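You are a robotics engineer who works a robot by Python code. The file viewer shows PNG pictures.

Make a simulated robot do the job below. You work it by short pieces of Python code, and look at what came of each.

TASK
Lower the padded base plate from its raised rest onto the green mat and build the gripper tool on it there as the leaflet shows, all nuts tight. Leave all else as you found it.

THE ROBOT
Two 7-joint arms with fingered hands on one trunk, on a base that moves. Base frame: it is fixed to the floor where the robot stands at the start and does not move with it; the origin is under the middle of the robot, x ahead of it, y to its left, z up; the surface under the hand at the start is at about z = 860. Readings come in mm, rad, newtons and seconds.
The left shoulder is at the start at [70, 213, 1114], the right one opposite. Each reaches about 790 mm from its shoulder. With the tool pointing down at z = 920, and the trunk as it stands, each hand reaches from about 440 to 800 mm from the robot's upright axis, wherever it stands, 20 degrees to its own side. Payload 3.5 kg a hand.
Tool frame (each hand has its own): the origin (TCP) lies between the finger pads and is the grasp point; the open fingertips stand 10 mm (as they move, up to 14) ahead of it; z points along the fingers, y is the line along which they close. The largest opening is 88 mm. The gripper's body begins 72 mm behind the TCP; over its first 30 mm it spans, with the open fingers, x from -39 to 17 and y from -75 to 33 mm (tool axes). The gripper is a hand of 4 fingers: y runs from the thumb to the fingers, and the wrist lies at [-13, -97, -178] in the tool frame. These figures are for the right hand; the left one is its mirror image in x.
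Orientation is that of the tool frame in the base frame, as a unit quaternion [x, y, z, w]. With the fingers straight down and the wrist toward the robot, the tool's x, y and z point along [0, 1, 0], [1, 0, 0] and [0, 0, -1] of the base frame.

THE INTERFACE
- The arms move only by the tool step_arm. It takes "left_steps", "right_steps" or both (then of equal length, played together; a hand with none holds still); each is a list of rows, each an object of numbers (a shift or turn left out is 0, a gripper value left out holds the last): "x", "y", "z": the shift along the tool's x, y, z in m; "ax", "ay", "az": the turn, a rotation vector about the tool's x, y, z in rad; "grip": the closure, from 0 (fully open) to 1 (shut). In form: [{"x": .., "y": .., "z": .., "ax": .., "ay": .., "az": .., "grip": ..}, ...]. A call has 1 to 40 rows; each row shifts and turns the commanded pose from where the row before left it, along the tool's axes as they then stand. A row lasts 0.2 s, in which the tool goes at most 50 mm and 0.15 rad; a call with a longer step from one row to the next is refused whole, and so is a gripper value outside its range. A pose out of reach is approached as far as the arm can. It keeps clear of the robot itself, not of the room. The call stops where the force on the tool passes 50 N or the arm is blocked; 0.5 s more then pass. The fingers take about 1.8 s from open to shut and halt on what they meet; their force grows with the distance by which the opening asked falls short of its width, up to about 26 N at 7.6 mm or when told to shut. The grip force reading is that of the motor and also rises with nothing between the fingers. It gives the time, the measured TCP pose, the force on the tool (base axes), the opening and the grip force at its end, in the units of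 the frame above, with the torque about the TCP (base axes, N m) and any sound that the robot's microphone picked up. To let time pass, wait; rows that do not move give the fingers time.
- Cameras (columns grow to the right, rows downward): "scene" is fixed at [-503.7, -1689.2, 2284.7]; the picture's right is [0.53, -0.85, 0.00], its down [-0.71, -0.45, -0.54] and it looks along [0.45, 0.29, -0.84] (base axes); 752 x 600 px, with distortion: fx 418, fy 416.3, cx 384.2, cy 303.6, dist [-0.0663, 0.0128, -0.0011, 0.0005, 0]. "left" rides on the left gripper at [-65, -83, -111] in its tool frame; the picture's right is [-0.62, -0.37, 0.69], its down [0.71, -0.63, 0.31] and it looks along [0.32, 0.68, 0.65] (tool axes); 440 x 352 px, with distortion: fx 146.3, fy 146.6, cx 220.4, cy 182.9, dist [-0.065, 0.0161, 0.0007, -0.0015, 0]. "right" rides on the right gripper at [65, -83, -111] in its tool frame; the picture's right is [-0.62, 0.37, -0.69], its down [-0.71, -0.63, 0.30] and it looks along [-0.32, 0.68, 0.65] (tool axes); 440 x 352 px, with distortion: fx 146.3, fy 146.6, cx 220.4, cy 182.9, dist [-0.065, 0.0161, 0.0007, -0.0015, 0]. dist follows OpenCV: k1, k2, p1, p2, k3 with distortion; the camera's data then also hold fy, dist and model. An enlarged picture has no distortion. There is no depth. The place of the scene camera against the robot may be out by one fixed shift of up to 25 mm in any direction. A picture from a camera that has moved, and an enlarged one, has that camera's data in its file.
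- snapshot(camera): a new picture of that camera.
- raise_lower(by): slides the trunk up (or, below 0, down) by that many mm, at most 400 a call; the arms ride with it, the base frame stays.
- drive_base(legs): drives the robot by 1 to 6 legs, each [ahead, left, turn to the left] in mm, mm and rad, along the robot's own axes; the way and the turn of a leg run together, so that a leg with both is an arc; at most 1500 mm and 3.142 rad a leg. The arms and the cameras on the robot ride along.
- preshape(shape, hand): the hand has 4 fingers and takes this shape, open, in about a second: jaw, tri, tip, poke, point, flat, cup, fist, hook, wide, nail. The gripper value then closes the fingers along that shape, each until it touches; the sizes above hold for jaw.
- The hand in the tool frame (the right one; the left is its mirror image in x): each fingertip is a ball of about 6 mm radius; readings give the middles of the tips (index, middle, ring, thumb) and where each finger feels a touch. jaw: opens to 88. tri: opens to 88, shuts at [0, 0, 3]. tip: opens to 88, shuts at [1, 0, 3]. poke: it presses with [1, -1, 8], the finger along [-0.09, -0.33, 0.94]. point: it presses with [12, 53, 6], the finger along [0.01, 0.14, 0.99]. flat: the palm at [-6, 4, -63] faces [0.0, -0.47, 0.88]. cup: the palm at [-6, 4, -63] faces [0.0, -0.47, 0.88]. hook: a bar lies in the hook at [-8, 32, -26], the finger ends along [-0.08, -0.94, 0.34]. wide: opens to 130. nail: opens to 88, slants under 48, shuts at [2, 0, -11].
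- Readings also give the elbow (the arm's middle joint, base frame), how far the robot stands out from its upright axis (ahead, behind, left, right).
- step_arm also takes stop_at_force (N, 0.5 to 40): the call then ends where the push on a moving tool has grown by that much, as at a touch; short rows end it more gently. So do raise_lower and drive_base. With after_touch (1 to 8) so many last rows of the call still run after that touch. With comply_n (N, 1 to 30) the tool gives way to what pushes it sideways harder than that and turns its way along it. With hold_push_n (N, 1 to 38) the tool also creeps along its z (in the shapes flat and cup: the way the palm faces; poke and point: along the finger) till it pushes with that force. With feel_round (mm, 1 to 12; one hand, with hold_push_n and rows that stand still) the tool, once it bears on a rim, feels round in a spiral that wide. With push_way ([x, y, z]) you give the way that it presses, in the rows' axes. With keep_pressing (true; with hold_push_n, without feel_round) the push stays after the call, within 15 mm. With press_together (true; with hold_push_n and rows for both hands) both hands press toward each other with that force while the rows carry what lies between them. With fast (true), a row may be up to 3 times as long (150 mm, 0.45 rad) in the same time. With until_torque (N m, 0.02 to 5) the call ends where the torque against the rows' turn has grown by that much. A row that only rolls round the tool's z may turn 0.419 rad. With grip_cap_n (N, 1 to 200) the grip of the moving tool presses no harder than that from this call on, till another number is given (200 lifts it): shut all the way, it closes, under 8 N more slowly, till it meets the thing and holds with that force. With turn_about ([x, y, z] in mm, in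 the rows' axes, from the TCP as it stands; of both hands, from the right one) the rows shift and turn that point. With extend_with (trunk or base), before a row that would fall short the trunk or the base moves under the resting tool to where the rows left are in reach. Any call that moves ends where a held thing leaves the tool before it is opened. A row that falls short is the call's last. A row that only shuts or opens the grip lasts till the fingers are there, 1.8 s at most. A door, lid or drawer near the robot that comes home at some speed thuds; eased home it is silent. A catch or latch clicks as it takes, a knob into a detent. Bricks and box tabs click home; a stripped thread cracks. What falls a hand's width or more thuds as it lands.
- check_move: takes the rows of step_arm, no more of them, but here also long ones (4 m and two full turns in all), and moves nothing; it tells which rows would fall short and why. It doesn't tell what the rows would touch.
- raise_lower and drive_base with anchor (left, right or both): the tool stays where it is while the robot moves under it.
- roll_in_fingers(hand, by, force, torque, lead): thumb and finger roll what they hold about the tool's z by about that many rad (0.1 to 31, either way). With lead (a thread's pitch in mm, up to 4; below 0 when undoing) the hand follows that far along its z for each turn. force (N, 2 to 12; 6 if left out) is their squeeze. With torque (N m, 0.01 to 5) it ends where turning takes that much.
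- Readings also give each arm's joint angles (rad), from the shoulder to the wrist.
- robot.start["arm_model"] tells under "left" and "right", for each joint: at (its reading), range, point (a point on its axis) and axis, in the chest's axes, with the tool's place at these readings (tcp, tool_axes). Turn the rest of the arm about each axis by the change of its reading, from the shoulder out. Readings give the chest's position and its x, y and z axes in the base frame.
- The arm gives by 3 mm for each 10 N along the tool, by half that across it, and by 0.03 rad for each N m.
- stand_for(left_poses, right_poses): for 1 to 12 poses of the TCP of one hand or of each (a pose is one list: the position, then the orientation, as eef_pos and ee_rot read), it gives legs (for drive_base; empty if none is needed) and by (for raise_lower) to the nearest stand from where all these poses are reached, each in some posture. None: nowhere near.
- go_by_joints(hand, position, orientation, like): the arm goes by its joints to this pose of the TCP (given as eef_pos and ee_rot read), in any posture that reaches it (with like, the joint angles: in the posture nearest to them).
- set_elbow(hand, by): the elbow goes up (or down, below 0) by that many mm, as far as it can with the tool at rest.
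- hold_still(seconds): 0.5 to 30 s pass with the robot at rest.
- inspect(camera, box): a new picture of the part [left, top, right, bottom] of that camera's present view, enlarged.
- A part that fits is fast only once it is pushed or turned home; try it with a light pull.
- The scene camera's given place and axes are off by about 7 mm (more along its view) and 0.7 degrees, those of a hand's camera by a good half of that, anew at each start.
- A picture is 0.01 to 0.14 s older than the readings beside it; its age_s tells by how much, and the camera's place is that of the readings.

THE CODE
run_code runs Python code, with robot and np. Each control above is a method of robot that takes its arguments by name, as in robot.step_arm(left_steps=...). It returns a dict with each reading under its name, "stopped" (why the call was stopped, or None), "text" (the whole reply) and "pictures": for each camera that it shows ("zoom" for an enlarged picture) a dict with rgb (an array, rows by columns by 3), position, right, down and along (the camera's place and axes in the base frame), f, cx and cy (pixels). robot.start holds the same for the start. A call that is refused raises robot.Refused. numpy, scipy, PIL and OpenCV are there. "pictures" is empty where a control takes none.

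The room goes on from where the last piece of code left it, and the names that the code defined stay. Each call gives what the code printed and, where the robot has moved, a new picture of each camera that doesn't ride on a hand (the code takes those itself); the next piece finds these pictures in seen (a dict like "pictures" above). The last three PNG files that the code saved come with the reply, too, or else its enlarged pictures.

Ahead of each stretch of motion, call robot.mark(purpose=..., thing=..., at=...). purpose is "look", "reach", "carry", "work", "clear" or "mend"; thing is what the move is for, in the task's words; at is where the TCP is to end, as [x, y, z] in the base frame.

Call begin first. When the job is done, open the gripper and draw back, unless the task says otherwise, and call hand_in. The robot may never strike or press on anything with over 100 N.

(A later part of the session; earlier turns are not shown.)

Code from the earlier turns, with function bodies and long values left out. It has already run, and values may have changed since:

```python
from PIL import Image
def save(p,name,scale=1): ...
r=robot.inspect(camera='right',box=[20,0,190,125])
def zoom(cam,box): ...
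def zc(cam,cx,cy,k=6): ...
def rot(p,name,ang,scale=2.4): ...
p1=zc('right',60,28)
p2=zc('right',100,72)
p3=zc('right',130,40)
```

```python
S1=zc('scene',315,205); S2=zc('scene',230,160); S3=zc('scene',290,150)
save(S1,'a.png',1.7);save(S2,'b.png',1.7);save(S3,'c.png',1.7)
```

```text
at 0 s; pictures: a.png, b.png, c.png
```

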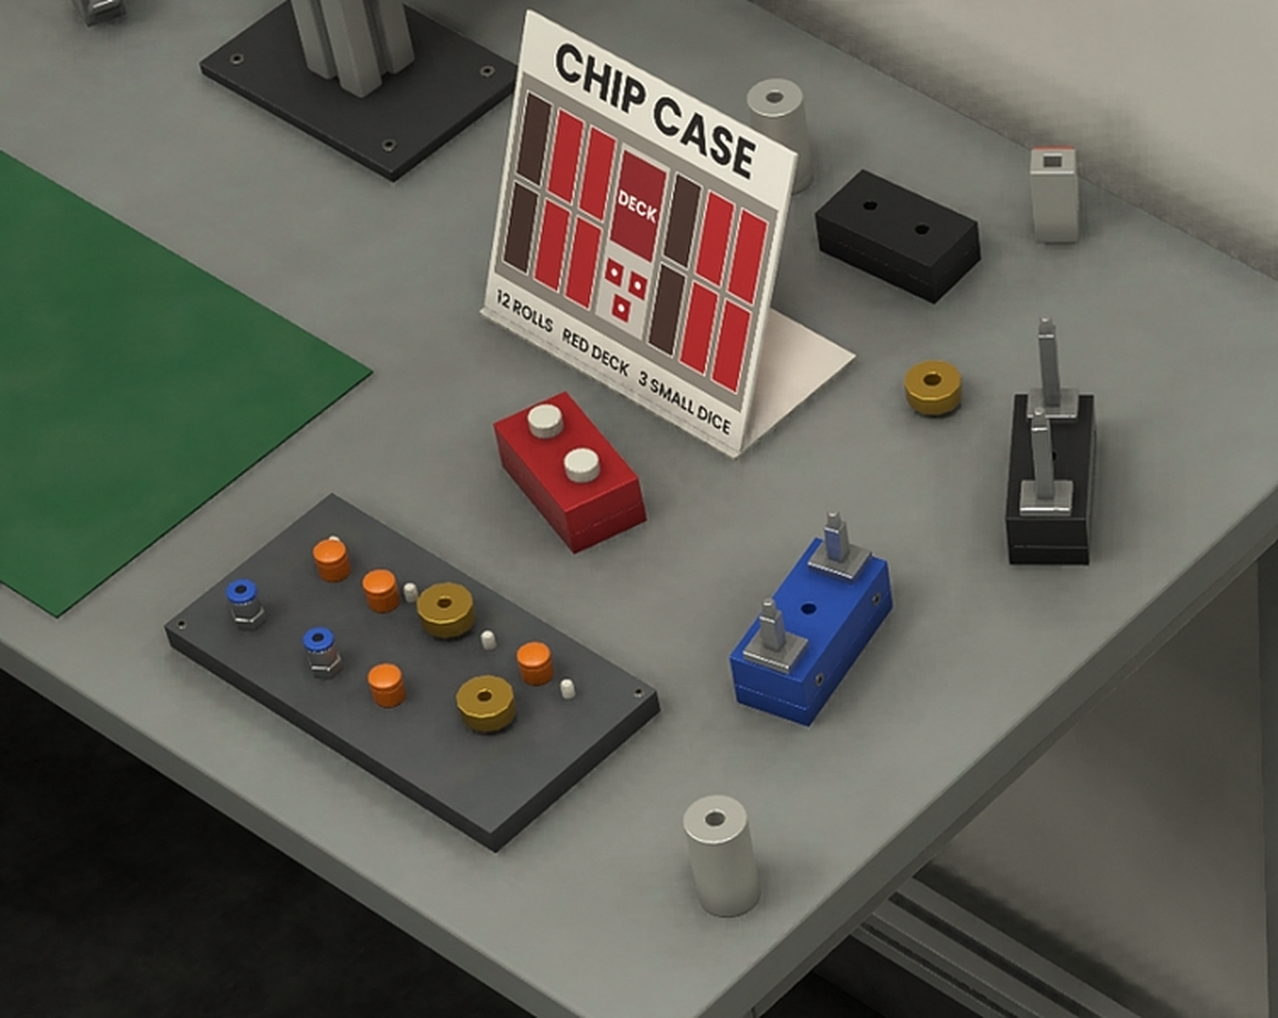

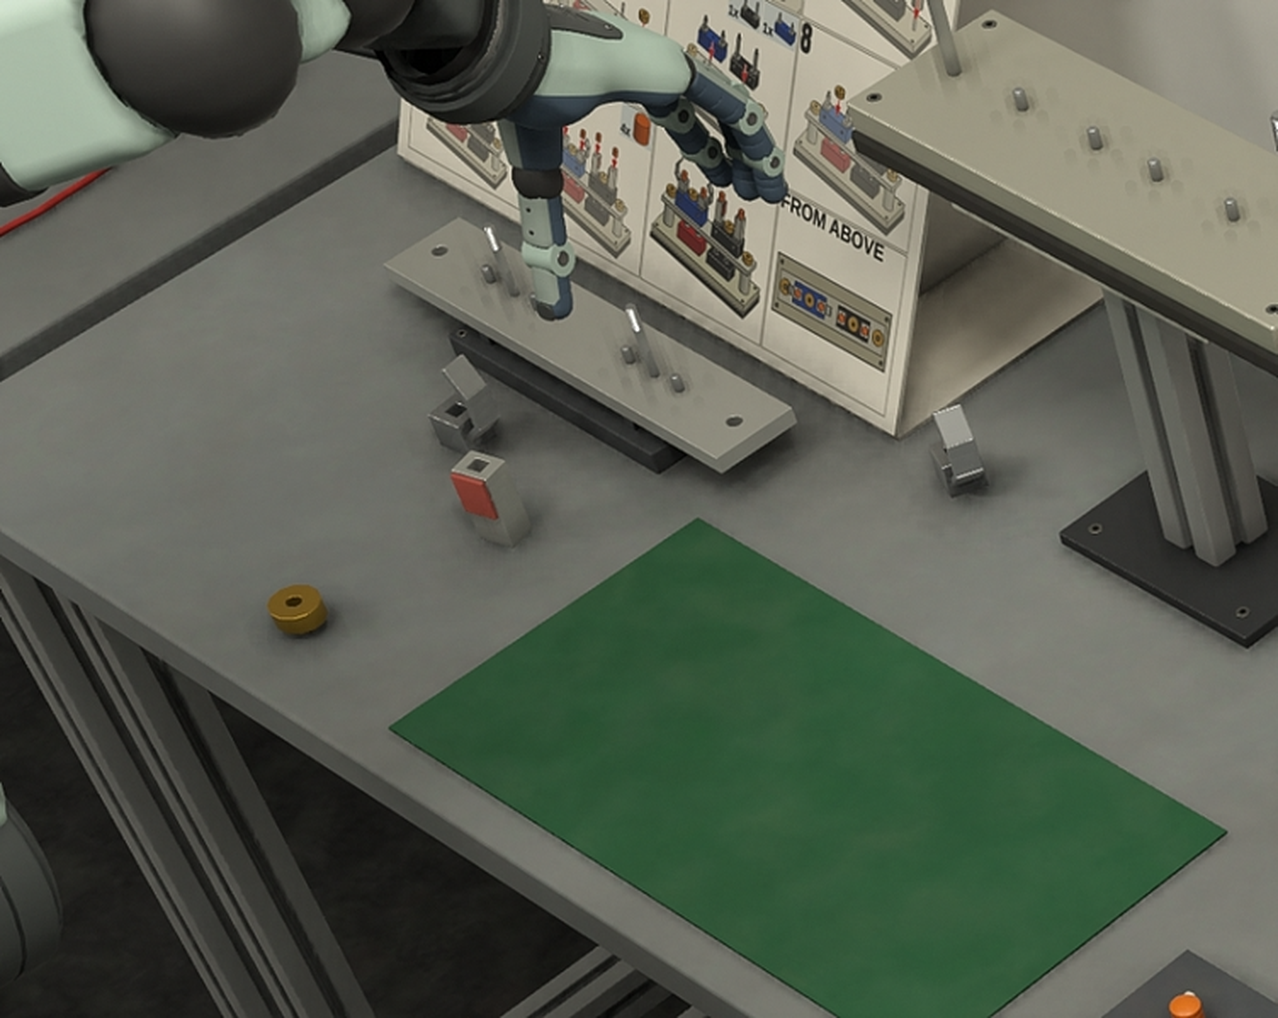

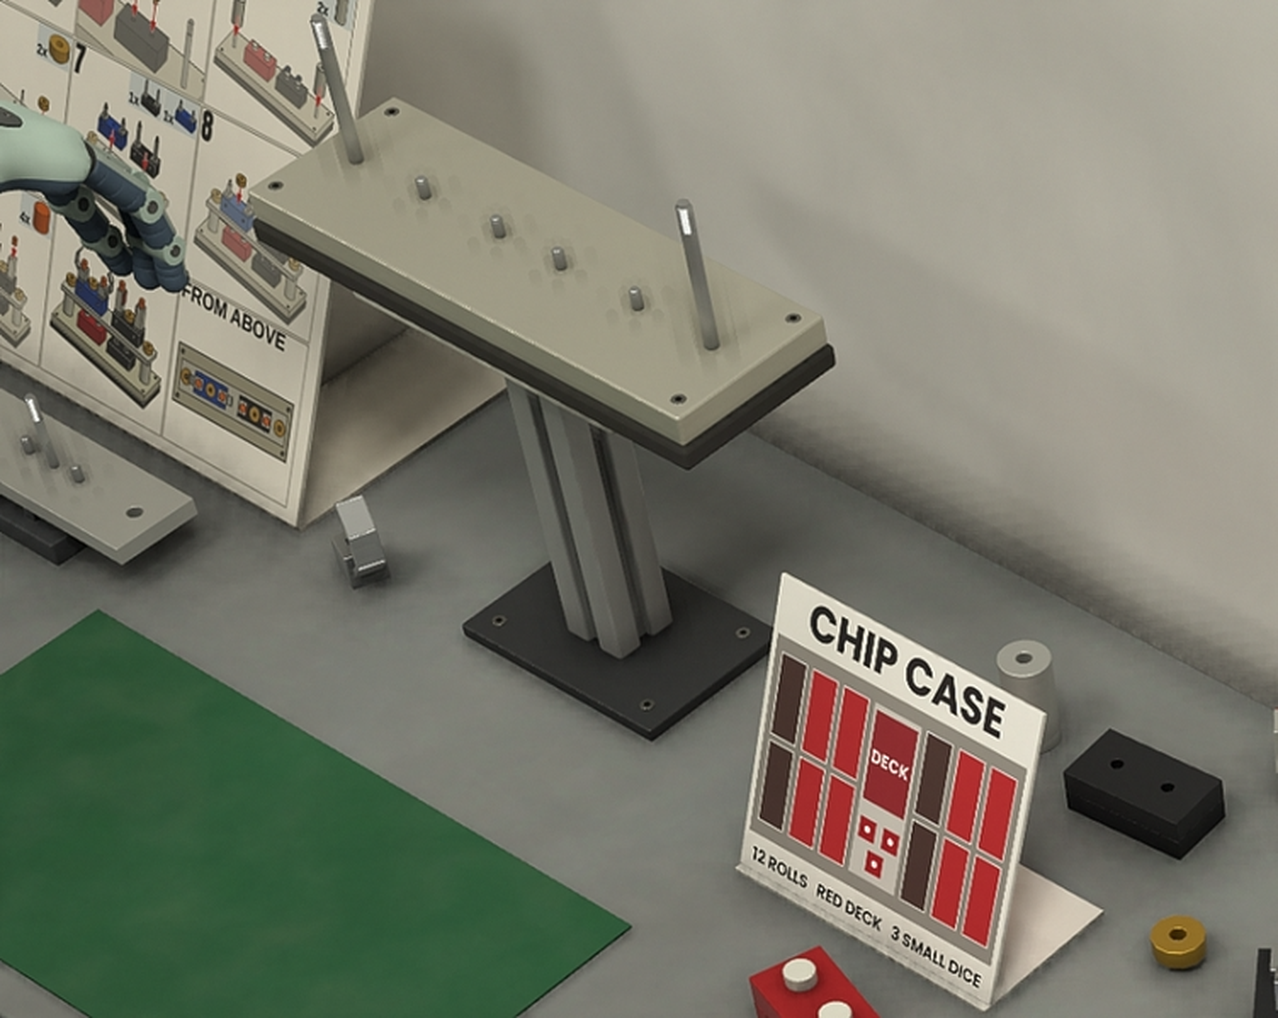

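```python
import time, pickle
lib='''
import numpy as np, cv2, time, pickle
from PIL import Image, ImageDraw
from scipy.spatial.transform import Rotation as Rot
from scipy.optimize import least_squares
def A(x): return np.array(x,float)
def camR(p):
    R=np.stack([A(p['right']),A(p['down']),A(p['along'])],1)
    u,s,v=np.linalg.svd(R); return u@v
CAL={'scene':np.zeros(6),'left':np.zeros(6),'right':np.zeros(6)}
def pose(p,cal=None):
    c=(cal or CAL)[p['cam']]
    R=camR(p); t=A(p['position'])
    return R@Rot.from_rotvec(c[3:]).as_matrix(), t+R@c[:3]
def proj(p,X,cal=None):
    R,t=pose(p,cal); X=np.atleast_2d(A(X)); Y=(X-t)@R
    x=Y[:,0]/Y[:,2]; y=Y[:,1]/Y[:,2]
    if p.get('dist') is not None:
        k1,k2,p1,p2,k3=p['dist']; r2=x*x+y*y; d=1+k1*r2+k2*r2*r2+k3*r2**3
        x,y=x*d+2*p1*x*y+p2*(r2+2*x*x), y*d+p1*(r2+2*y*y)+2*p2*x*y
    return np.stack([p['f']*x+p['cx'],p.get('fy',p['f'])*y+p['cy']],1)
def ray(p,uv,cal=None):
    R,t=pose(p,cal)
    if p.get('dist') is not None:
        K=A([[p['f'],0,p['cx']],[0,p.get('fy',p['f']),p['cy']],[0,0,1]])
        x,y=cv2.undistortPoints(A(uv).reshape(1,1,2),K,A(p['dist']))[0,0]
    else: x=(uv[0]-p['cx'])/p['f']; y=(uv[1]-p['cy'])/p['f']
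    d=R@A([x,y,1]); return t,d/np.linalg.norm(d)
def onz(p,uv,z,cal=None):
    t,d=ray(p,uv,cal); return t+d*(z-t[2])/d[2]
def tri(obs,cal=None):
    M=np.zeros((3,3));b=np.zeros(3);rs=[ray(p,uv,cal) for p,uv in obs]
    for t,d in rs:
        Q=np.eye(3)-np.outer(d,d); M+=Q; b+=Q@t
    X=np.linalg.solve(M,b)
    return X,[float(np.linalg.norm(np.cross(X-t,d))) for t,d in rs]
'''
open('lib1.py','w').write(lib); exec(lib)
np.set_printoptions(precision=2,suppress=True,linewidth=160)
def zoom(cam,box):
    p=dict(robot.inspect(camera=cam,box=[int(round(b)) for b in box])['pictures']['zoom']); p['cam']=cam; p['rgb']=np.array(p['rgb']).astype('uint8'); return p
def snap(cam):
    p=dict(robot.snapshot(camera=cam)['pictures'][cam]); p['cam']=cam; p['rgb']=np.array(p['rgb']).astype('uint8'); return p
t0=time.time()
for p in (S1,S2,S3): p['cam']='scene'
L0=snap('left');R0=snap('right');SC=snap('scene')
print(time.time()-t0)
for n,(p,uv) in dict(matNL=(S2,(390,729)),matFL=(S2,(698,518)),matFR=(S2,(1226,831)),matNR=(S1,(60,616)),red=(S1,(575,550)),spacer=(S1,(728,890)),blk=(S1,(935,300))).items():
    print(n,onz(p,A(uv)/1.7,860))
print(onz(L0,(720/2,539/2),860),onz(L0,(611/2,410/2),860),onz(R0,(177/2,236/2),860),onz(R0,(337/2,412/2),860),onz(R0,(246/2,508/2),860))
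```

```text
2.758554220199585
matNL [395.52 -36.95 860.  ]
matFL [603.79 -55.47 860.  ]
matFR [ 567.   -450.94  860.  ]
matNR [ 360.29 -432.82  860.  ]
red [ 523.4  -610.99  860.  ]
spacer [ 392.24 -799.39  860.  ]
blk [ 755.85 -656.07  860.  ]
[407.81 -22.76 860.  ] [615.5  -40.44 860.  ] [614.78 -44.57 860.  ] [ 581.   -437.48  860.  ] [ 374.81 -422.34  860.  ]
at 0 s; pictures: none, as the robot has not moved
```

```python
lib2='''
def pose(p,cal=None):
    c=(cal or CAL)[p['cam']]
    R=camR(p); t=A(p['position'])
    R2=R@Rot.from_rotvec(c[3:]).as_matrix()
    if 'Rv' in p: R2=R2@p['Rv']
    return R2, t+R@c[:3]
BASE={}; TILES={}
def fresh(*cams):
    for c in cams or ('left','right','scene'):
        BASE[c]=snap(c); TILES[c]=[]
def view(cam,X,span,W=800,H=None,up=(0,0,1),k=6,base=None,tiles=None):
    """upright virtual pinhole view centred on X, span mm wide at X's distance"""
    H=H or W
    b=base or BASE[cam]; T=tiles if tiles is not None else TILES[cam]
    R,t=pose(b); d=A(X)-t; dist=np.linalg.norm(d); z=d/dist
    x=np.cross(z,A(up)); x/=np.linalg.norm(x); y=np.cross(z,x)
    Rv=R.T@np.stack([x,y,z],1); f=W*dist/span
    uu,vv=np.meshgrid(np.arange(W),np.arange(H))
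    D=np.stack([(uu-W/2)/f,(vv-H/2)/f,np.ones_like(uu,float)],-1)@Rv.T
    front=D[...,2]>0.05; D[~front,2]=0.05
    xn=D[...,0]/D[...,2]; yn=D[...,1]/D[...,2]
    k1,k2,p1,p2,k3=b['dist']; r2=xn*xn+yn*yn; dd=1+k1*r2+k2*r2*r2
    U=b['f']*(xn*dd+2*p1*xn*yn+p2*(r2+2*xn*xn))+b['cx']; V=b['fy']*(yn*dd+p1*(r2+2*yn*yn)+2*p2*xn*yn)+b['cy']
    h0,w0=b['rgb'].shape[:2]
    out=cv2.remap(b['rgb'],U.astype('f4'),V.astype('f4'),cv2.INTER_CUBIC)
    need=front&(U>3)&(U<w0-4)&(V>3)&(V<h0-4); best=np.zeros((H,W))
    def use(q):
        mu=(q['f']*xn+q['cx']).astype('f4'); mv=(q['f']*yn+q['cy']).astype('f4'); h,w=q['rgb'].shape[:2]
        m=np.minimum(np.minimum(mu,w-1-mu),np.minimum(mv,h-1-mv)); ok=(m>1)&front
        if not ok.any(): return
        sc=np.minimum(m,60)+1000*q['k']; ok2=ok&(sc>best)
        im=cv2.remap(q['rgb'],mu,mv,cv2.INTER_CUBIC); out[ok2]=im[ok2]; best[ok2]=sc[ok2]
        if q['k']>=k: need[ok]=False
    for q in T: use(q)
    if base is None:
        tw,th=w0/k,h0/k; su,sv=tw*0.86,th*0.86; u0,v0=U[H//2,W//2],V[H//2,W//2]
        done=set()
        for it in range(40):
            if need.sum()<30: break
            I=np.round((U[need]-u0)/su).astype(int); J=np.round((V[need]-v0)/sv).astype(int)
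            keys,cnt=np.unique((I+100)*1000+J+100,return_counts=True)
            c=[(n,kk) for n,kk in zip(cnt,keys) if kk not in done]
            if not c: break
            kk=max(c)[1]; done.add(kk); i,j=kk//1000-100,kk%1000-100
            l=min(max(u0+i*su-tw/2,0),w0-tw); tp=min(max(v0+j*sv-th/2,0),h0-th)
            q=zoom(cam,[l,tp,l+tw,tp+th]); q['k']=k; T.append(q); use(q)
    return dict(cam=cam,position=b['position'],right=b['right'],down=b['down'],along=b['along'],Rv=Rv,f=f,cx=W/2,cy=H/2,rgb=out)
def draw(p,pts=(),lines=(),col=(255,0,255),gain=1.0,gamma=1.0):
    im=p['rgb'].astype(float)/255
    im=(np.clip(im**gamma*gain,0,1)*255).astype('uint8').copy()
    for X in pts:
        u,v=proj(p,X)[0]
        if abs(u)<1e4 and abs(v)<1e4: cv2.drawMarker(im,(int(round(u)),int(round(v))),col,cv2.MARKER_CROSS,9,1)
    for L in lines:
        uv=proj(p,L)
        if np.abs(uv).max()<1e5: cv2.polylines(im,[np.round(uv*16).astype(np.int32)],False,col,1,cv2.LINE_AA,4)
    return im
def show(name,*ims):
    ims=[i['rgb'] if isinstance(i,dict) else i for i in ims]
    H=max(i.shape[0] for i in ims)
    Image.fromarray(np.concatenate([np.pad(i,((0,H-i.shape[0]),(0,0),(0,0))) for i in ims],1)).save(name)
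def circ(c,r,n=48,R=np.eye(3)):
    a=np.linspace(0,2*np.pi,n+1); return A(c)+np.stack([r*np.cos(a),r*np.sin(a),0*a],1)@R.T
def Rz(a): return Rot.from_rotvec([0,0,a]).as_matrix()
def rect(c,lx,ly,a=0):
    return A(c)+A([[-1,-1,0],[1,-1,0],[1,1,0],[-1,1,0],[-1,-1,0]])*[lx/2,ly/2,0]@Rz(a).T
'''
open('lib2.py','w').write(lib2); exec(lib2)
fresh()
X,e=tri([(S3,A((355,160))/1.7),(L0,(553/2,234/2)),(R0,(352/2,185/2))]);print(X,e)
X2,e=tri([(S3,A((712,347))/1.7),(L0,(729/2,54/2)),(R0,(444/2,309/2))]);print(X2,e)
C=(X+X2)/2
t0=time.time()
VL=view('left',C,420,1200,700); VR=view('right',C,420,1200,700)
print(time.time()-t0,len(TILES['left']),len(TILES['right']))
show('a.png',VL);show('b.png',VR)
```

```text
[ 764.33 -171.16 1082.26] [9.022406916535276, 4.658233681484446, 4.410732505221818]
[ 741.21 -416.8  1083.15] [9.574478397958474, 2.1366725437300724, 7.481921981752424]
19.743347883224487 11 8
at 0 s; pictures: a.png, b.png
```

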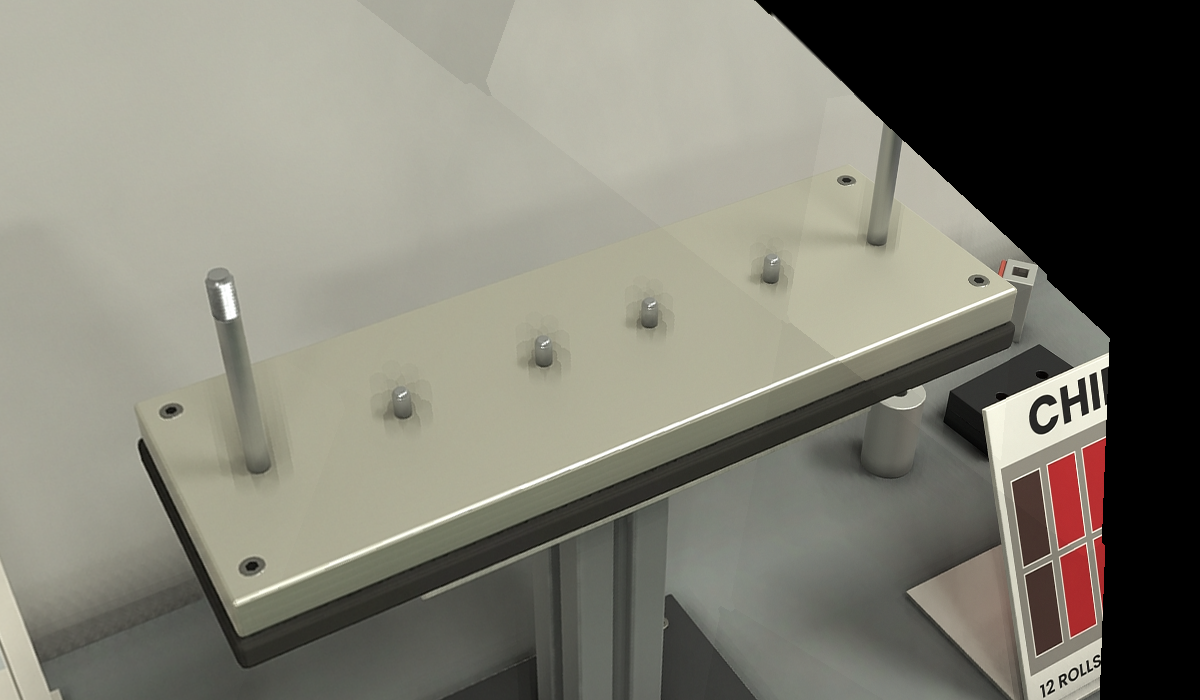

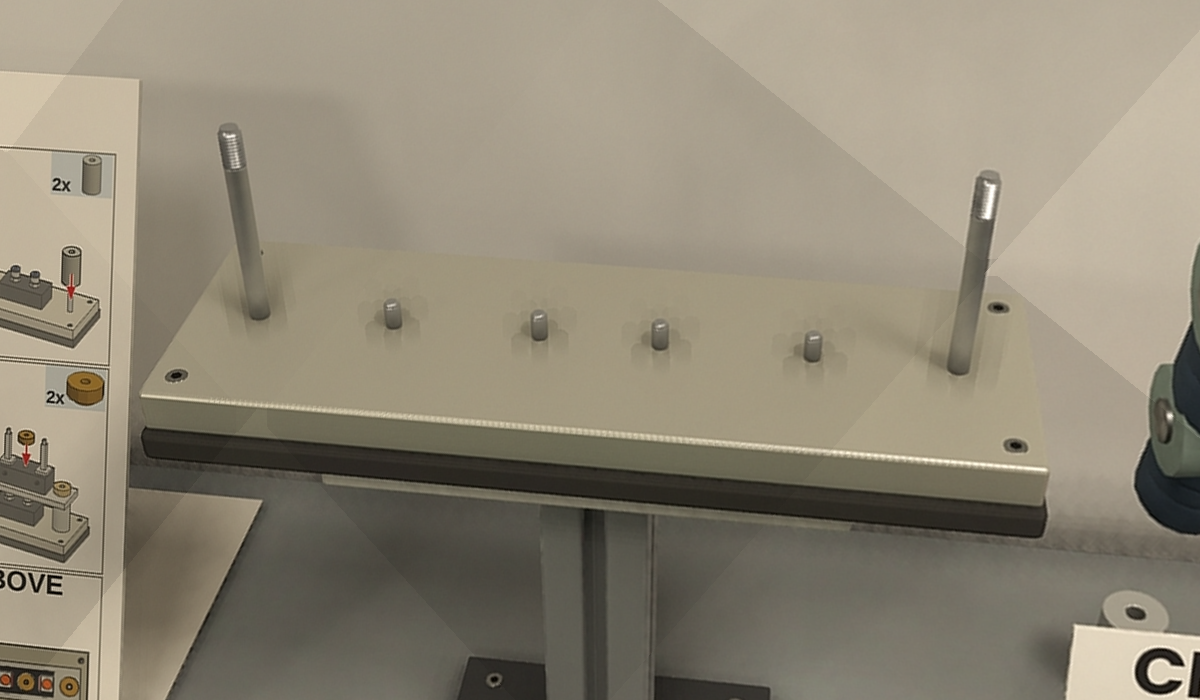

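```python
C2=A([620,40,880])
VL2=view('left',C2,460,1100,800,up=(1,0,0)); VR2=view('right',C2,460,1100,700)
VR3=view('right',[540,-640,870],520,1200,900)
show('a.png',VL2);show('b.png',VR2);show('c.png',VR3)
```

```text
at 0 s; pictures: a.png, b.png, c.png
```

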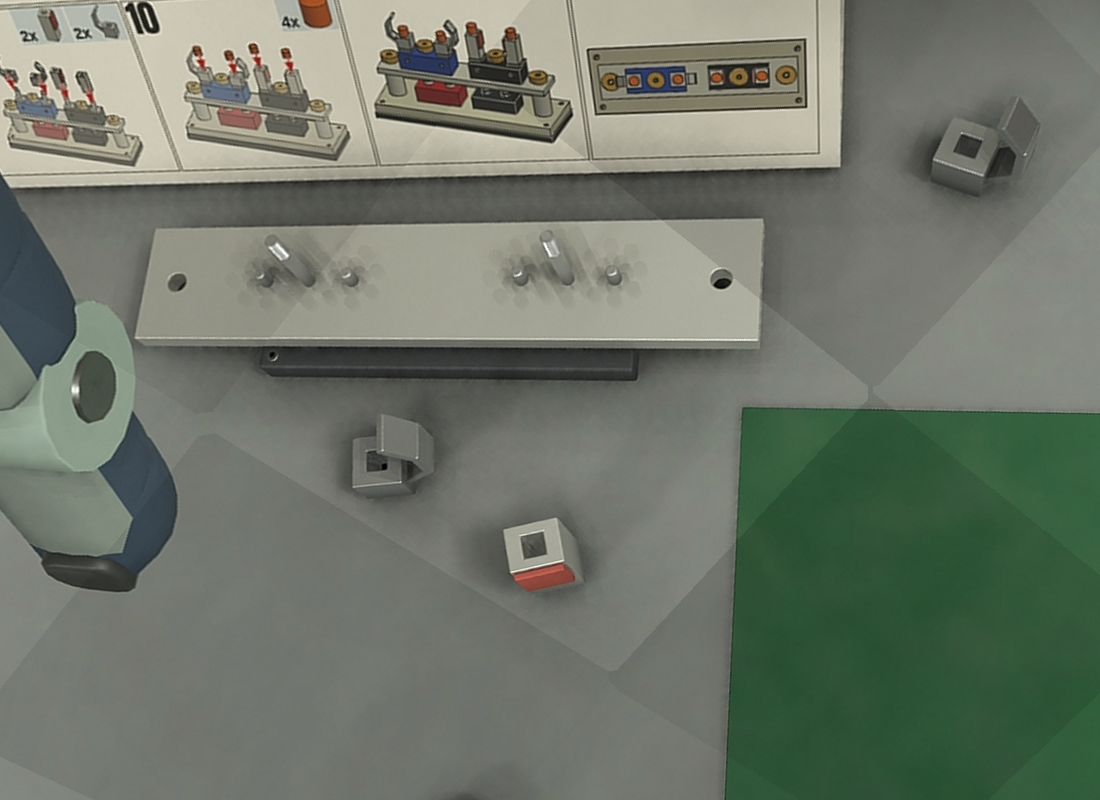

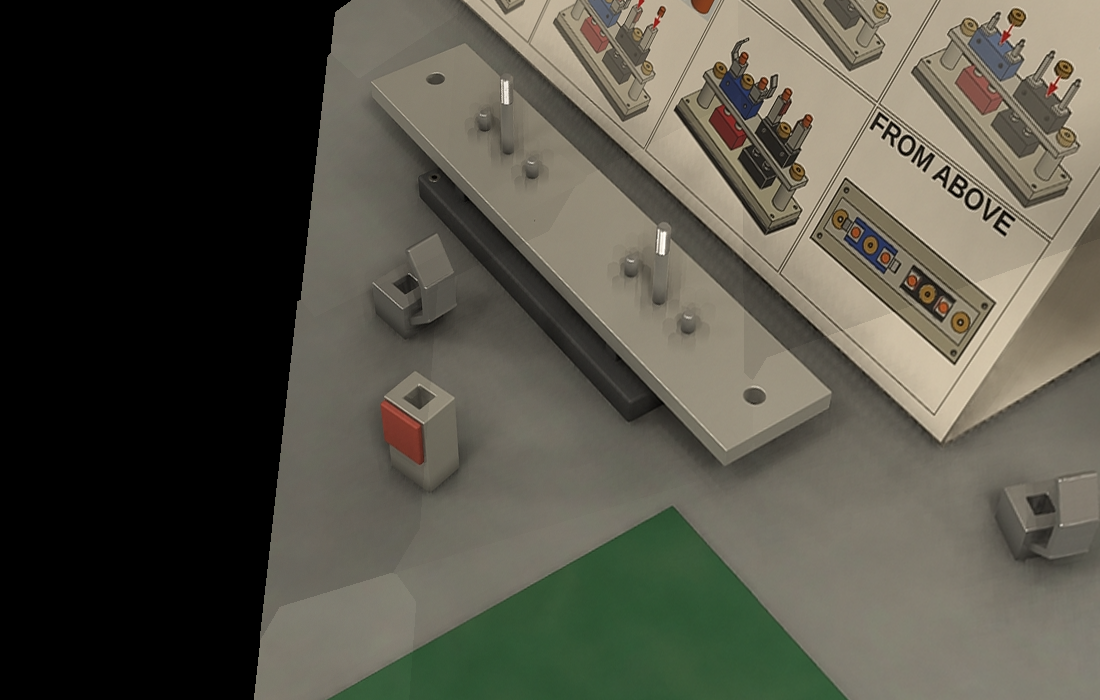

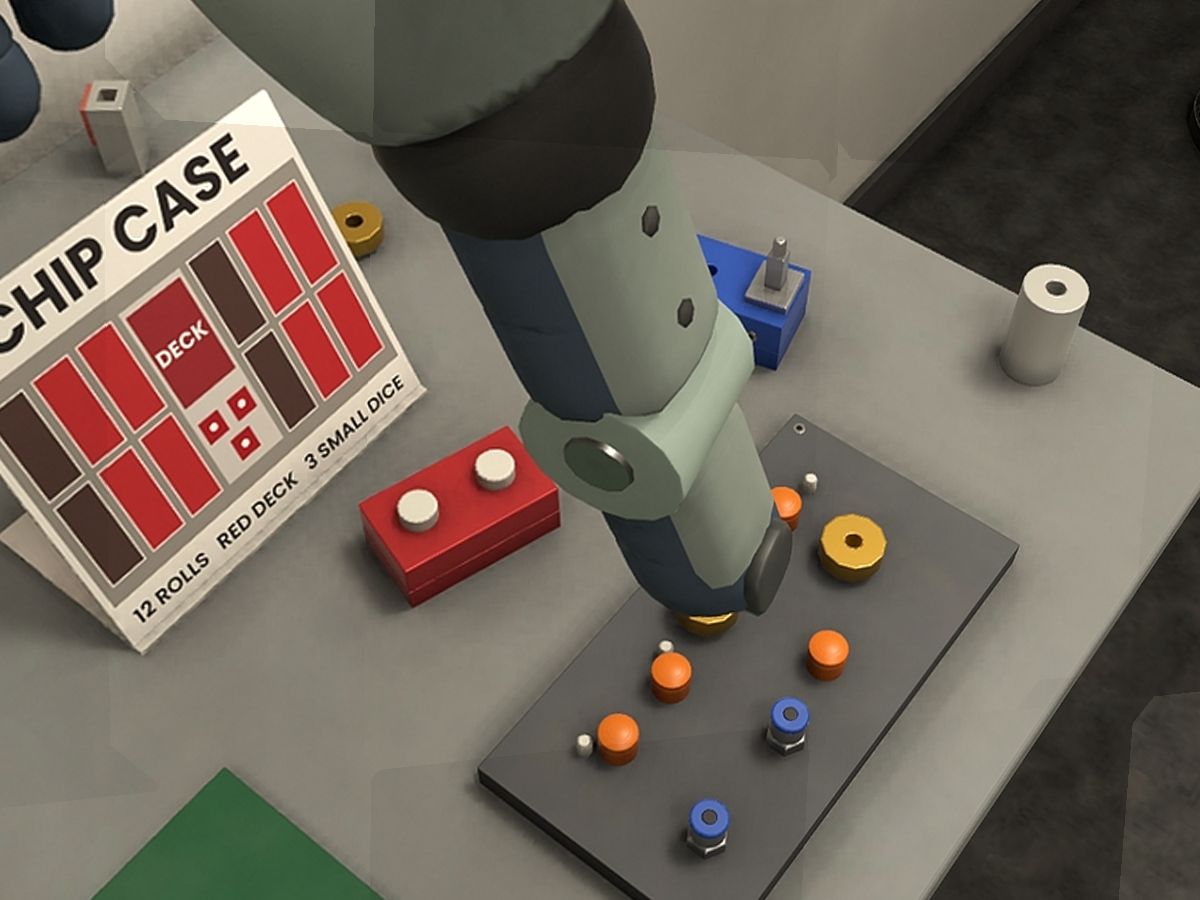

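```python
lib3='''
OBS=[]
def meta(p): return {k:v for k,v in p.items() if k!='rgb'}
def add(p,s=1.0,sig=1.5,**kw):
    m=meta(p)
    for n,uv in kw.items(): OBS.append((m,n,(A(uv)+.5)/s-.5,sig/s))
PT={}; FIX={}; SAMEZ=[]; DP={}
def pkey(p): return (p['cam'],)+tuple(np.round(A(p['position']),1))
def bundle(verbose=True,ps=0.35,rs=0.0012,only=None):
    from collections import defaultdict
    by=defaultdict(list)
    for o in OBS: by[o[1]].append(o)
    names=[n for n in by if len(set(pkey(o[0]) for o in by[n]))>1 or n in FIX]
    keys=sorted(set(pkey(o[0]) for n in names for o in by[n] if o[0]['cam']!='scene'))
    X0=[FIX[n][0] if n in FIX else tri([(o[0],o[2]) for o in by[n]])[0] for n in names]
    cams=['scene','left','right']; ix={n:i for i,n in enumerate(names)}; kx={k:i for i,k in enumerate(keys)}
    x0=np.concatenate([CAL[c] for c in cams]+X0+[np.zeros(6*len(keys))])
    pri={'scene':A([15,15,15,.01,.01,.01]),'left':A([2.5,2.5,3.5,.005,.005,.005]),'right':A([2.5,2.5,3.5,.005,.005,.005])}
    groups=defaultdict(list)
    for n in names:
        for o in by[n]: groups[id(o[0])].append(o)
    G=[(g[0][0],[ix[o[1]] for o in g],A([o[2] for o in g]),A([o[3] for o in g])[:,None],[o[1] for o in g]) for g in groups.values()]
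    def res(x,rep=False):
        cal={c:x[6*i:6*i+6] for i,c in enumerate(cams)}; P=x[18:18+3*len(names)].reshape(-1,3); D=x[18+3*len(names):].reshape(-1,6)
        r=[cal[c]/pri[c] for c in cams]+[(D/A([ps]*3+[rs]*3)).ravel()]; out=[]
        for p,I,uv,sg,nn in G:
            c2=dict(cal)
            if p['cam']!='scene': c2[p['cam']]=cal[p['cam']]+D[kx[pkey(p)]]
            e=(proj(p,P[I],c2)-uv)/sg; r.append(e.ravel())
            if rep: out+=[(float(np.linalg.norm(ee)),p['cam'],n) for ee,n in zip(e,nn)]
        for n in FIX:
            if n in ix: r.append((P[ix[n]]-FIX[n][0])/FIX[n][1])
        for g in SAMEZ:
            zz=A([P[ix[n],2] for n in g if n in ix])
            if len(zz)>1: r.append((zz-zz.mean())/0.25)
        return out if rep else np.concatenate(r)
    s=least_squares(res,x0,x_scale='jac',loss='soft_l1',f_scale=2.0)
    for i,c in enumerate(cams): CAL[c]=s.x[6*i:6*i+6].copy()
    for n in names: PT[n]=s.x[18+3*ix[n]:21+3*ix[n]].copy()
    for k in keys: DP[k]=s.x[18+3*len(names):].reshape(-1,6)[kx[k]].copy()
    if verbose:
        sd=np.sqrt(np.diag(np.linalg.inv(s.jac.T@s.jac)))
        for i,c in enumerate(cams): print(c,CAL[c][:3],CAL[c][3:]*1000,'+-',sd[6*i:6*i+3],sd[6*i+3:6*i+6]*1000)
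        o=sorted(res(s.x,True),reverse=True); print('rms',np.sqrt(np.mean([a[0]**2 for a in o])),[(round(a,1),b,c) for a,b,c in o[:4]])
        for n in names:
            if only is None or n.startswith(only): print(n,PT[n],'+-',sd[18+3*ix[n]:21+3*ix[n]])
'''
open('lib3.py','w').write(lib3); exec(lib3)
add(S3,1.7,r_NL=(276,186),r_FL=(392,112),r_NR=(678,399),r_FR=(793,318),r_sL=(318,19),r_sR=(683,204),r_p1=(421,180),r_p2=(497,219),r_p3=(558,251),r_p4=(635,290),t_hR=(134,512),sp2=(1024,658),nut4=(1178,934))
add(VL,r_NL=(252,566),r_FL=(171,411),r_NR=(978,281),r_FR=(846,180),r_sL=(218,274),r_p1=(401,391),r_p2=(543,340),r_p3=(650,301),r_p4=(771,258),pad2=(1020,272))
add(VR,r_NL=(176,375),r_NR=(1016,445),r_FR=(998,308),r_sL=(229,129),r_sR=(989,176),r_p1=(391,302),r_p2=(539,314),r_p3=(660,323),r_p4=(813,335),sp2=(1135,612))
add(S2,1.7,t_hL=(440,251),t_hR=(734,421),matFL=(698,518),pad1=(478,465),leafBR=(897,436),matFR=(1226,831))
add(VL2,t_hL=(177,282),t_hR=(721,279),matFL=(742,407),pad1=(534,544),hook2=(968,146))
add(VR2,t_hL=(436,79),t_hR=(755,395),matFL=(672,506),pad1=(419,397),hook2=(1041,504))
add(S1,1.7,sp1=(715,818),nut2=(485,696),fit1=(241,589),fit2=(318,638),red1=(545,416),red2=(582,461),nut4=(932,379),pad2=(1052,161),sp2=(774,97),matFR=(372,371),trayS=(638,692))
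add(VR3,sp1=(1055,288),nut2=(853,540),fit1=(709,817),fit2=(790,714),red1=(418,507),red2=(495,466),nut4=(354,221),pad2=(107,95),matFR=(225,768),trayS=(799,428))
SAMEZ+=[['r_NL','r_FL','r_NR','r_FR'],['r_sL','r_sR'],['r_p1','r_p2','r_p3','r_p4'],['t_hL','t_hR'],['matFL','matFR'],['sp1','sp2'],['pad1','pad2'],['fit1','fit2'],['red1','red2']]
bundle()
```

```text
scene [  4.83 -10.75  -0.4 ] [ 2.47 -1.7  -2.62] +- [ 8.1   7.49 11.45] [2.2  2.55 3.13]
left [-0.46 -0.16  0.19] [ 2.56  0.69 -1.06] +- [2.05 2.01 2.55] [3.13 3.14 2.9 ]
right [-0.41  0.68 -0.08] [4.11 0.06 5.91] +- [1.93 2.05 2.42] [3.09 2.47 2.8 ]
rms 0.33867905528661396 [(0.7, 'scene', 'red1'), (0.6, 'right', 'r_p1'), (0.6, 'right', 'r_NR'), (0.6, 'right', 'r_sL')]
r_NL [ 725.19 -151.42 1089.78] +- [3.63 2.29 3.34]
r_FL [ 802.96 -158.38 1089.76] +- [4.14 2.43 3.34]
r_NR [ 700.58 -426.84 1089.81] +- [3.5  2.65 3.34]
r_FR [ 778.43 -433.84 1089.79] +- [3.95 2.79 3.34]
r_sL [ 762.99 -170.85 1163.37] +- [3.84 2.3  2.98]
r_sR [ 741.18 -414.21 1163.42] +- [3.75 2.64 2.99]
r_p1 [ 758.4  -219.78 1098.86] +- [3.8  2.29 3.29]
r_p2 [ 753.97 -271.87 1098.78] +- [3.76 2.31 3.29]
r_p3 [ 750.2  -313.84 1098.83] +- [3.74 2.37 3.29]
r_p4 [ 745.72 -365.41 1098.8 ] +- [3.72 2.5  3.29]
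t_hR [663.89 -35.53 893.4 ] +- [3.56 2.75 4.61]
sp2 [ 807.58 -524.54  911.05] +- [4.3  3.29 4.38]
nut4 [ 714.33 -684.32  874.95] +- [3.94 4.06 4.66]
pad2 [ 848.27 -665.38  904.84] +- [4.66 4.08 4.49]
t_hL [685.61 207.36 893.39] +- [4.   4.23 4.63]
matFL [618.41 -39.42 862.34] +- [3.3  2.66 4.69]
pad1 [554.39  40.07 904.86] +- [3.03 3.05 4.49]
matFR [ 581.9  -438.35  862.36] +- [3.09 2.64 4.68]
hook2 [ 719.4  -138.82  880.98] +- [3.96 2.44 4.96]
sp1 [ 406.54 -790.35  911.07] +- [3.11 4.6  4.37]
nut2 [ 424.07 -642.37  888.87] +- [2.88 3.67 4.52]
fit1 [ 412.07 -509.    894.78] +- [2.66 2.9  4.46]
fit2 [ 407.4  -559.07  894.75] +- [2.72 3.18 4.46]
red1 [ 576.52 -557.71  895.72] +- [3.16 3.23 4.47]
red2 [ 562.29 -591.08  895.68] +- [3.15 3.4  4.46]
trayS [ 472.95 -690.05  874.93] +- [3.06 3.97 4.61]
at 0 s; pictures: none, as the robot has not moved
```

```python
for n,obs in dict(cNLtop=[(VL,(236,604)),(VR,(141,396))],cNRtop=[(VL,(1016,289)),(VR,(1048,468))],cNLbot=[(VL,(242,637)),(VR,(144,427))],cNLpad=[(VL,(247,668)),(VR,(146,457))],cNRpad=[(VL,(1012,346)),(VR,(1044,537))],rest=[(VL,(424,599)),(VR,(324,482))]).items():
    print(n,tri(obs))
print('FL',onz(VL,(135,405),1089.5),'FR',onz(VL,(849,166),1089.5))
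print('mat',onz(S2,A((390,729))/1.7,862),onz(S1,A((60,616))/1.7,862))
print('table',[onz(SC,uv,860) for uv in [(313,261),(392,187),(154,155)]])
print('chip',tri([(S1,A((527,11))/1.7),(VR,(1075,626))]),tri([(S1,A((797,153))/1.7),(VR3,(263,90))]),onz(S1,A((480,314))/1.7,861),onz(S1,A((738,458))/1.7,861),onz(S1,A((856,356))/1.7,861))
print('leaf',onz(VL2,(840,166),861),onz(S2,A((398,155))/1.7,861),tri([(VR,(141,80)),(L0,(470/2,236/2))]))
print('blk',[onz(S1,A(uv)/1.7,888) for uv in [(863,170),(977,222),(932,270),(816,214),(870,205),(922,229)]])
print('red',[onz(S1,A(uv)/1.7,889) for uv in [(494,424),(564,393),(639,478),(566,511)]],tri([(S1,A((566,511))/1.7),(VR3,(558,487))]))
print('blue',[onz(S1,A(uv)/1.7,889) for uv in [(730,657),(805,678),(890,560),(808,608)]])
print('blackbody',[onz(S1,A(uv)/1.7,889) for uv in [(1006,516),(1088,517),(1094,395),(1014,394)]])
print('nut1',onz(S2,A((294,602))/1.7,875),'nut3',onz(S1,A((444,603))/1.7,889))
lib4='''
AM=robot.start['arm_model']
def fk(h,q,full=False):
    m=AM[h]; R=np.eye(3); t=np.zeros(3); P=[];Ax=[]
    for i in range(7):
        a=A(m['axis'][i]);a=a/np.linalg.norm(a); p=A(m['point'][i]); P.append(R@p+t); Ax.append(R@a)
        Ri=Rot.from_rotvec(a*(q[i]-m['at'][i])).as_matrix(); t=R@(p-Ri@p)+t; R=R@Ri
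    X=R@A(m['tcp'])+t; T=R@A(m['tool_axes']).T
    return (X,T,A(P),A(Ax)) if full else (X,T)
def ik(h,X,T,q0,it=60,center=0.0):
    lo,hi=A(AM[h]['range']).T; q=A(q0).copy(); mid=(lo+hi)/2; half=(hi-lo)/2
    for k in range(it):
        x,t,P,Ax=fk(h,q,True); e=np.concatenate([(X-x)/200,Rot.from_matrix(T@t.T).as_rotvec()])
        J=np.concatenate([np.cross(Ax,x-P).T/200,Ax.T])
        free=np.ones(7)
        for _ in range(3):
            Jf=J*free; Ji=Jf.T@np.linalg.inv(Jf@Jf.T+1e-3*np.eye(6)); dq=Ji@e
            if center and k<it-10: dq+=(np.eye(7)-Ji@Jf)@(-center*((q-mid)/half)**5*free)
            bad=((q+dq<lo)&(q<=lo+1e-6))|((q+dq>hi)&(q>=hi-1e-6))
            if not (bad&(free>0)).any(): break
            free[bad]=0
        n=np.abs(dq).max(); q=np.clip(q+dq*min(1,0.3/max(n,1e-9)),lo,hi)
        if np.linalg.norm(e)<2e-3 and not(center and k<it-10): break
    x,t=fk(h,q); return q,np.linalg.norm(X-x)+200*Rot.from_matrix(T@t.T).magnitude()
DOWN=A([[0,1,0],[1,0,0],[0,0,-1]]).T
def Tdown(yaw_deg,tilt_deg=0,roll_deg=0):
    # yaw about world z (left positive); tilt: fingers lean forward (away from wrist)
    return Rz(np.radians(yaw_deg))@Rot.from_rotvec([0,-np.radians(tilt_deg),0]).as_matrix()@Rot.from_rotvec([np.radians(roll_deg),0,0]).as_matrix()@DOWN
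'''
open('lib4.py','w').write(lib4); exec(lib4)
for h in ('left','right'):
    x,t,P,Ax=fk(h,robot.start[h+'_joint angles'],True); print(x+robot.start['chest position'],robot.start[h+'_eef_pos'],np.linalg.norm(P[3]-P[1]),np.linalg.norm(P[5]-P[3]),t.T@(P[5]-x),t.T@(P[6]-x))
```

```text
cNLtop (array([ 715.9 , -141.99, 1087.81]), [0.2395145579829095, 0.23951455798301388])
cNRtop (array([ 689.74, -434.94, 1089.48]), [0.47163746880951835, 0.471637468809711])
cNLbot (array([ 714.53, -141.09, 1075.51]), [0.11845402492795973, 0.11845402492774579])
cNLpad (array([ 713.16, -139.99, 1063.52]), [0.1684355346135774, 0.16843553461345942])
cNRpad (array([ 687.72, -437.81, 1062.67]), [0.4033987104113315, 0.4033987104114085])
rest (array([ 715.21, -199.52, 1052.58]), [0.14034430928227745, 0.1403443092821992])
FL [ 812.47 -149.78 1089.5 ] FR [ 785.86 -442.43 1089.5 ]
mat [408.54 -22.04 862.  ] [ 373.98 -420.84  862.  ]
table [array([ 299.46, -817.68,  860.  ]), array([ 883.51, -860.63,  860.  ]), array([420.61, 379.51, 860.  ])]
chip (array([ 710.22, -463.24, 1000.42]), [0.2269655711179767, 0.2269655711178867]) (array([ 696.73, -632.94, 1000.12]), [0.4125139010556162, 0.41251390105561325]) [ 643.65 -456.92  861.  ] [ 631.03 -626.98  861.  ] [ 719.74 -633.33  861.  ]
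leaf [726.86 -87.03 861.  ] [765.59 338.54 861.  ] (array([ 872.14, -100.96, 1125.71]), [0.9773620680400238, 0.9773620680401341])
blk [array([ 808.21, -576.69,  888.  ]), array([ 807.25, -647.48,  888.  ]), array([ 766.61, -648.89,  888.  ]), array([ 769.01, -576.17,  888.  ]), array([ 788.87, -595.03,  888.  ]), array([ 788.35, -627.32,  888.  ])]
red [array([ 564.81, -535.02,  889.  ]), array([ 599.63, -550.17,  889.  ]), array([ 573.03, -616.14,  889.  ]), array([ 537.09, -600.49,  889.  ])] (array([ 537.37, -600.24,  888.68]), [0.042303695054686015, 0.04230369505510069])
blue [array([ 503.12, -722.6 ,  889.  ]), array([ 511.  , -759.54,  889.  ]), array([ 592.92, -748.49,  889.  ]), array([ 547.39, -734.46,  889.  ])]
blackbody [array([ 645.68, -777.83,  889.  ]), array([ 665.86, -810.87,  889.  ]), array([ 735.5 , -766.91,  889.  ]), array([ 715.39, -733.93,  889.  ])]
nut1 [443.72  78.09 875.  ] nut3 [ 459.41 -589.8   889.  ]
[ 521.17   -5.91 1290.98] [523.6, -7.4, 1288.1] 296.5451224680545 277.39367305923355 [  12.61  -96.88 -177.86] [  12.58  -63.83 -133.95]
[ 410.79 -380.02 1283.28] [413.3, -382.9, 1280.5] 296.51527827101575 249.78024386771793 [ -12.62  -96.89 -177.86] [ -12.61  -63.76 -133.93]
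at 0 s; pictures: none, as the robot has not moved
```

```python
def hpose(h,r=None):
    r=r or ST
    return A(r[h+'_eef_pos']),Rot.from_quat(r[h+'_ee_rot']).as_matrix()
ST=dict(robot.start)
ims=[]
for h in ('left','right'):
    x,T=hpose(h); s=1 if h=='right' else -1
    v=view('scene',x+[-60,0,90],480,640,560)
    pts=[x,x+T@[65*s,-83,-111],x+T@[-13*s,-97,-178],x+T@[-13*s,-64,-134]]+[x+T@A(f) for f in ST[h+'_fingertips']]
    ims.append(draw(v,pts))
show('a.png',*ims)
v=view('scene',[100,0,750],1700,900,900,k=2); show('b.png',draw(v,[[0,0,0],[0,0,860],[3,0,1114],[70,-213,1114],[150,0,860]]))
```

```text
at 0 s; pictures: a.png, b.png
```

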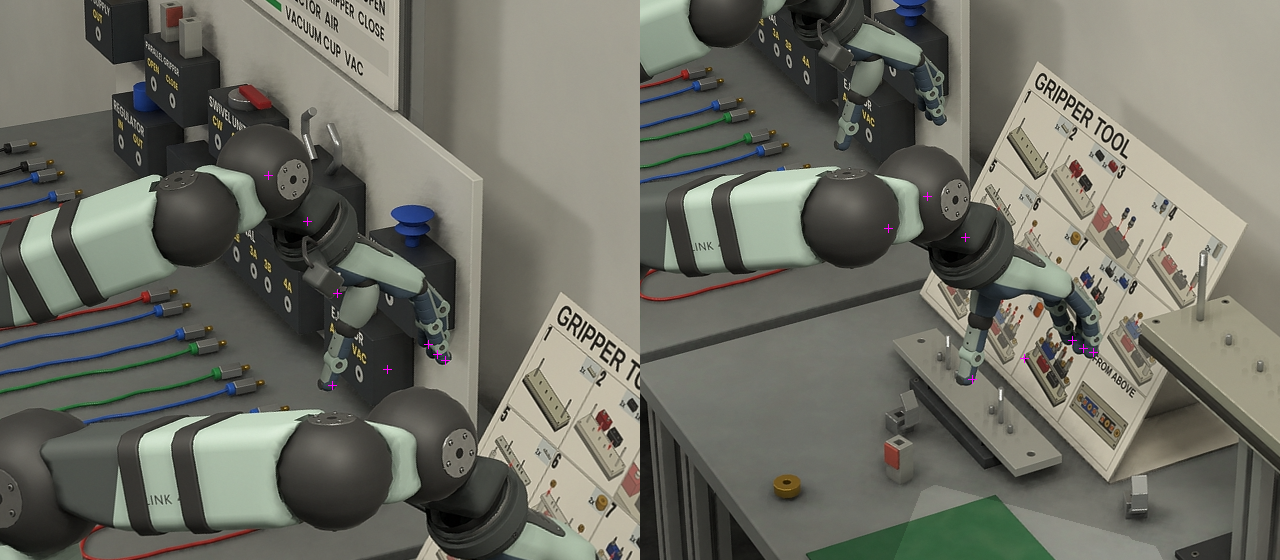

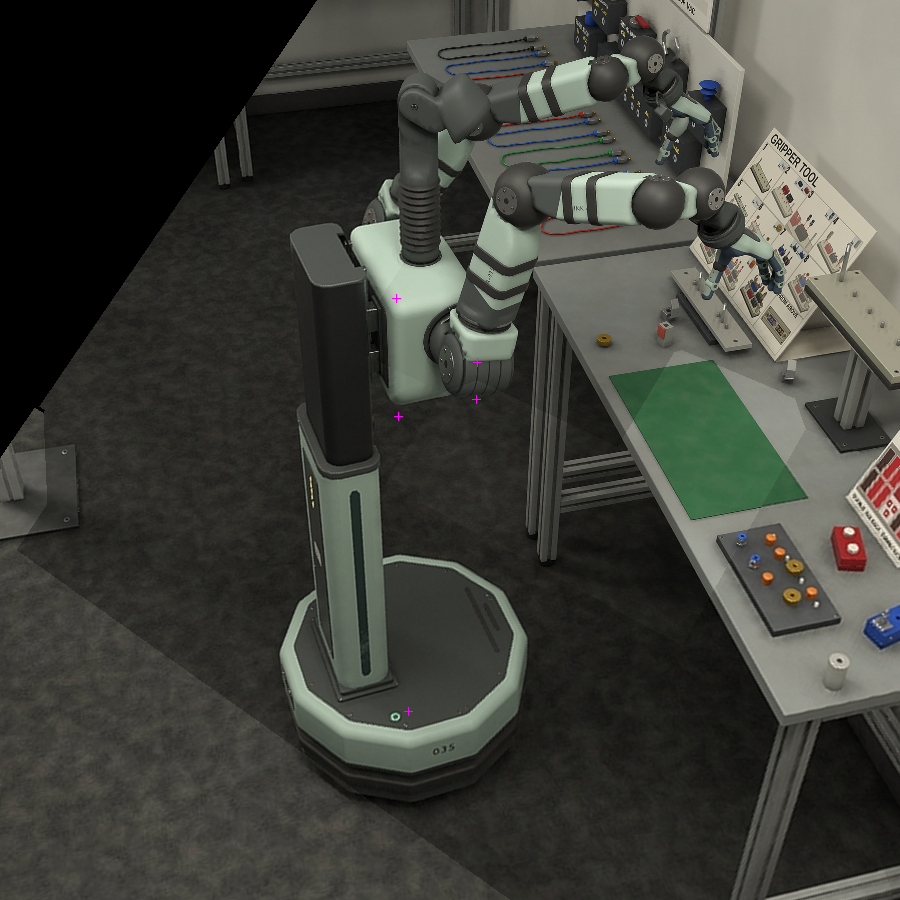

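```python
lib5='''
def _rod(a,t):
    K=np.array([[0,-a[2],a[1]],[a[2],0,-a[0]],[-a[1],a[0],0]]); return np.eye(3)+np.sin(t)*K+(1-np.cos(t))*K@K
_M={h:dict(ax=A(AM[h]['axis'])/np.linalg.norm(A(AM[h]['axis']),axis=1)[:,None],pt=A(AM[h]['point']),at=A(AM[h]['at']),tcp=A(AM[h]['tcp']),T=A(AM[h]['tool_axes']).T) for h in ('left','right')}
def fkN(h,Q):
    m=_M[h]; N=len(Q); R=np.tile(np.eye(3),(N,1,1)); t=np.zeros((N,3)); P=[];Ax=[]
    for i in range(7):
        a=m['ax'][i]; p=m['pt'][i]; P.append(R@p+t); Ax.append(R@a)
        K=np.array([[0,-a[2],a[1]],[a[2],0,-a[0]],[-a[1],a[0],0]]); th=(Q[:,i]-m['at'][i])[:,None,None]
        Ri=np.eye(3)+np.sin(th)*K+(1-np.cos(th))*(K@K); t=np.einsum('nij,nj->ni',R,p-Ri@p)+t; R=R@Ri
    return R@m['tcp']+t,R@m['T'],np.stack(P,1),np.stack(Ax,1)
def ikN(h,X,T,Q,it=60,center=0.15):
    lo,hi=A(AM[h]['range']).T; Q=A(Q).copy(); mid=(lo+hi)/2; half=(hi-lo)/2
    for k in range(it):
        x,t,P,Ax=fkN(h,Q); e=np.concatenate([(X-x)/200,Rot.from_matrix(T@t.transpose(0,2,1)).as_rotvec()],1)
        J=np.concatenate([np.cross(Ax,x[:,None]-P)/200,Ax],2).transpose(0,2,1)
        u=(Q-mid)/half; w=np.clip(1.02-np.abs(u)**8,0.02,1)[:,None,:]
        Jw=J*w; Ji=Jw.transpose(0,2,1)@np.linalg.inv(Jw@J.transpose(0,2,1)+1e-3*np.eye(6))
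        dq=np.einsum('nij,nj->ni',Ji,e)
        if k<it-12:
            g=-center*u**5; dq+=g-np.einsum('nij,nj->ni',Ji@J,g)
        n=np.abs(dq).max(1,keepdims=True); Q=np.clip(Q+dq*np.minimum(1,0.3/np.maximum(n,1e-9)),lo,hi)
    x,t,P,Ax=fkN(h,Q); err=np.linalg.norm(X-x,axis=1)+200*Rot.from_matrix(T@t.transpose(0,2,1)).magnitude()
    return Q,err,np.minimum(Q-lo,hi-Q).min(1),P
'''
open('lib5.py','w').write(lib5); exec(lib5)
rng=np.random.default_rng(0)
h='right'; lo,hi=A(AM[h]['range']).T
for X in ([550,0,-200],[550,-200,-200]):
    Q0=rng.uniform(lo,hi,(200,7)); Q,err,mg,P=ikN(h,np.tile(A(X),(200,1)),np.tile(Tdown(0),(200,1,1)),Q0,120)
    ok=err<1; seenq=[]
    for q,m,p in sorted(zip(Q[ok].tolist(),mg[ok],P[ok].tolist()),key=lambda a:-a[1]):
        if all(np.abs(A(q)-s).max()>0.5 for s in seenq): seenq.append(A(q)); print(X,A(q),round(m,2),A(p[3]))
```

```text
[550, 0, -200] [ 2.09  0.03  0.98  1.6   0.98  0.14 -0.01] 0.43 [ 331.38 -196.17  134.81]
[550, 0, -200] [ 0.78 -0.02  2.43  1.68 -0.33  1.81 -2.75] 0.14 [ 291.1  -186.49 -192.47]
[550, 0, -200] [ 1.03  0.03  2.01  1.52 -1.34  1.95  2.92] 0.06 [ 328.37 -194.94 -139.26]
[550, -200, -200] [ 2.2   0.62  0.78  1.87  0.8   0.22 -0.41] 0.64 [ 281.8  -367.33  133.43]
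[550, -200, -200] [-1.03  2.45 -2.21  1.86  0.91  0.26 -0.46] 0.11 [ 283.84 -380.67  112.02]
[550, -200, -200] [ 0.78  0.38  2.49  1.8  -1.31  1.97  2.5 ] 0.03 [ 281.8  -305.69 -181.28]
[550, -200, -200] [ 0.77 -0.37 -2.51  1.81  1.27  1.96 -2.52] 0.03 [ 280.4  -120.67 -184.69]
at 0 s; pictures: none, as the robot has not moved
```

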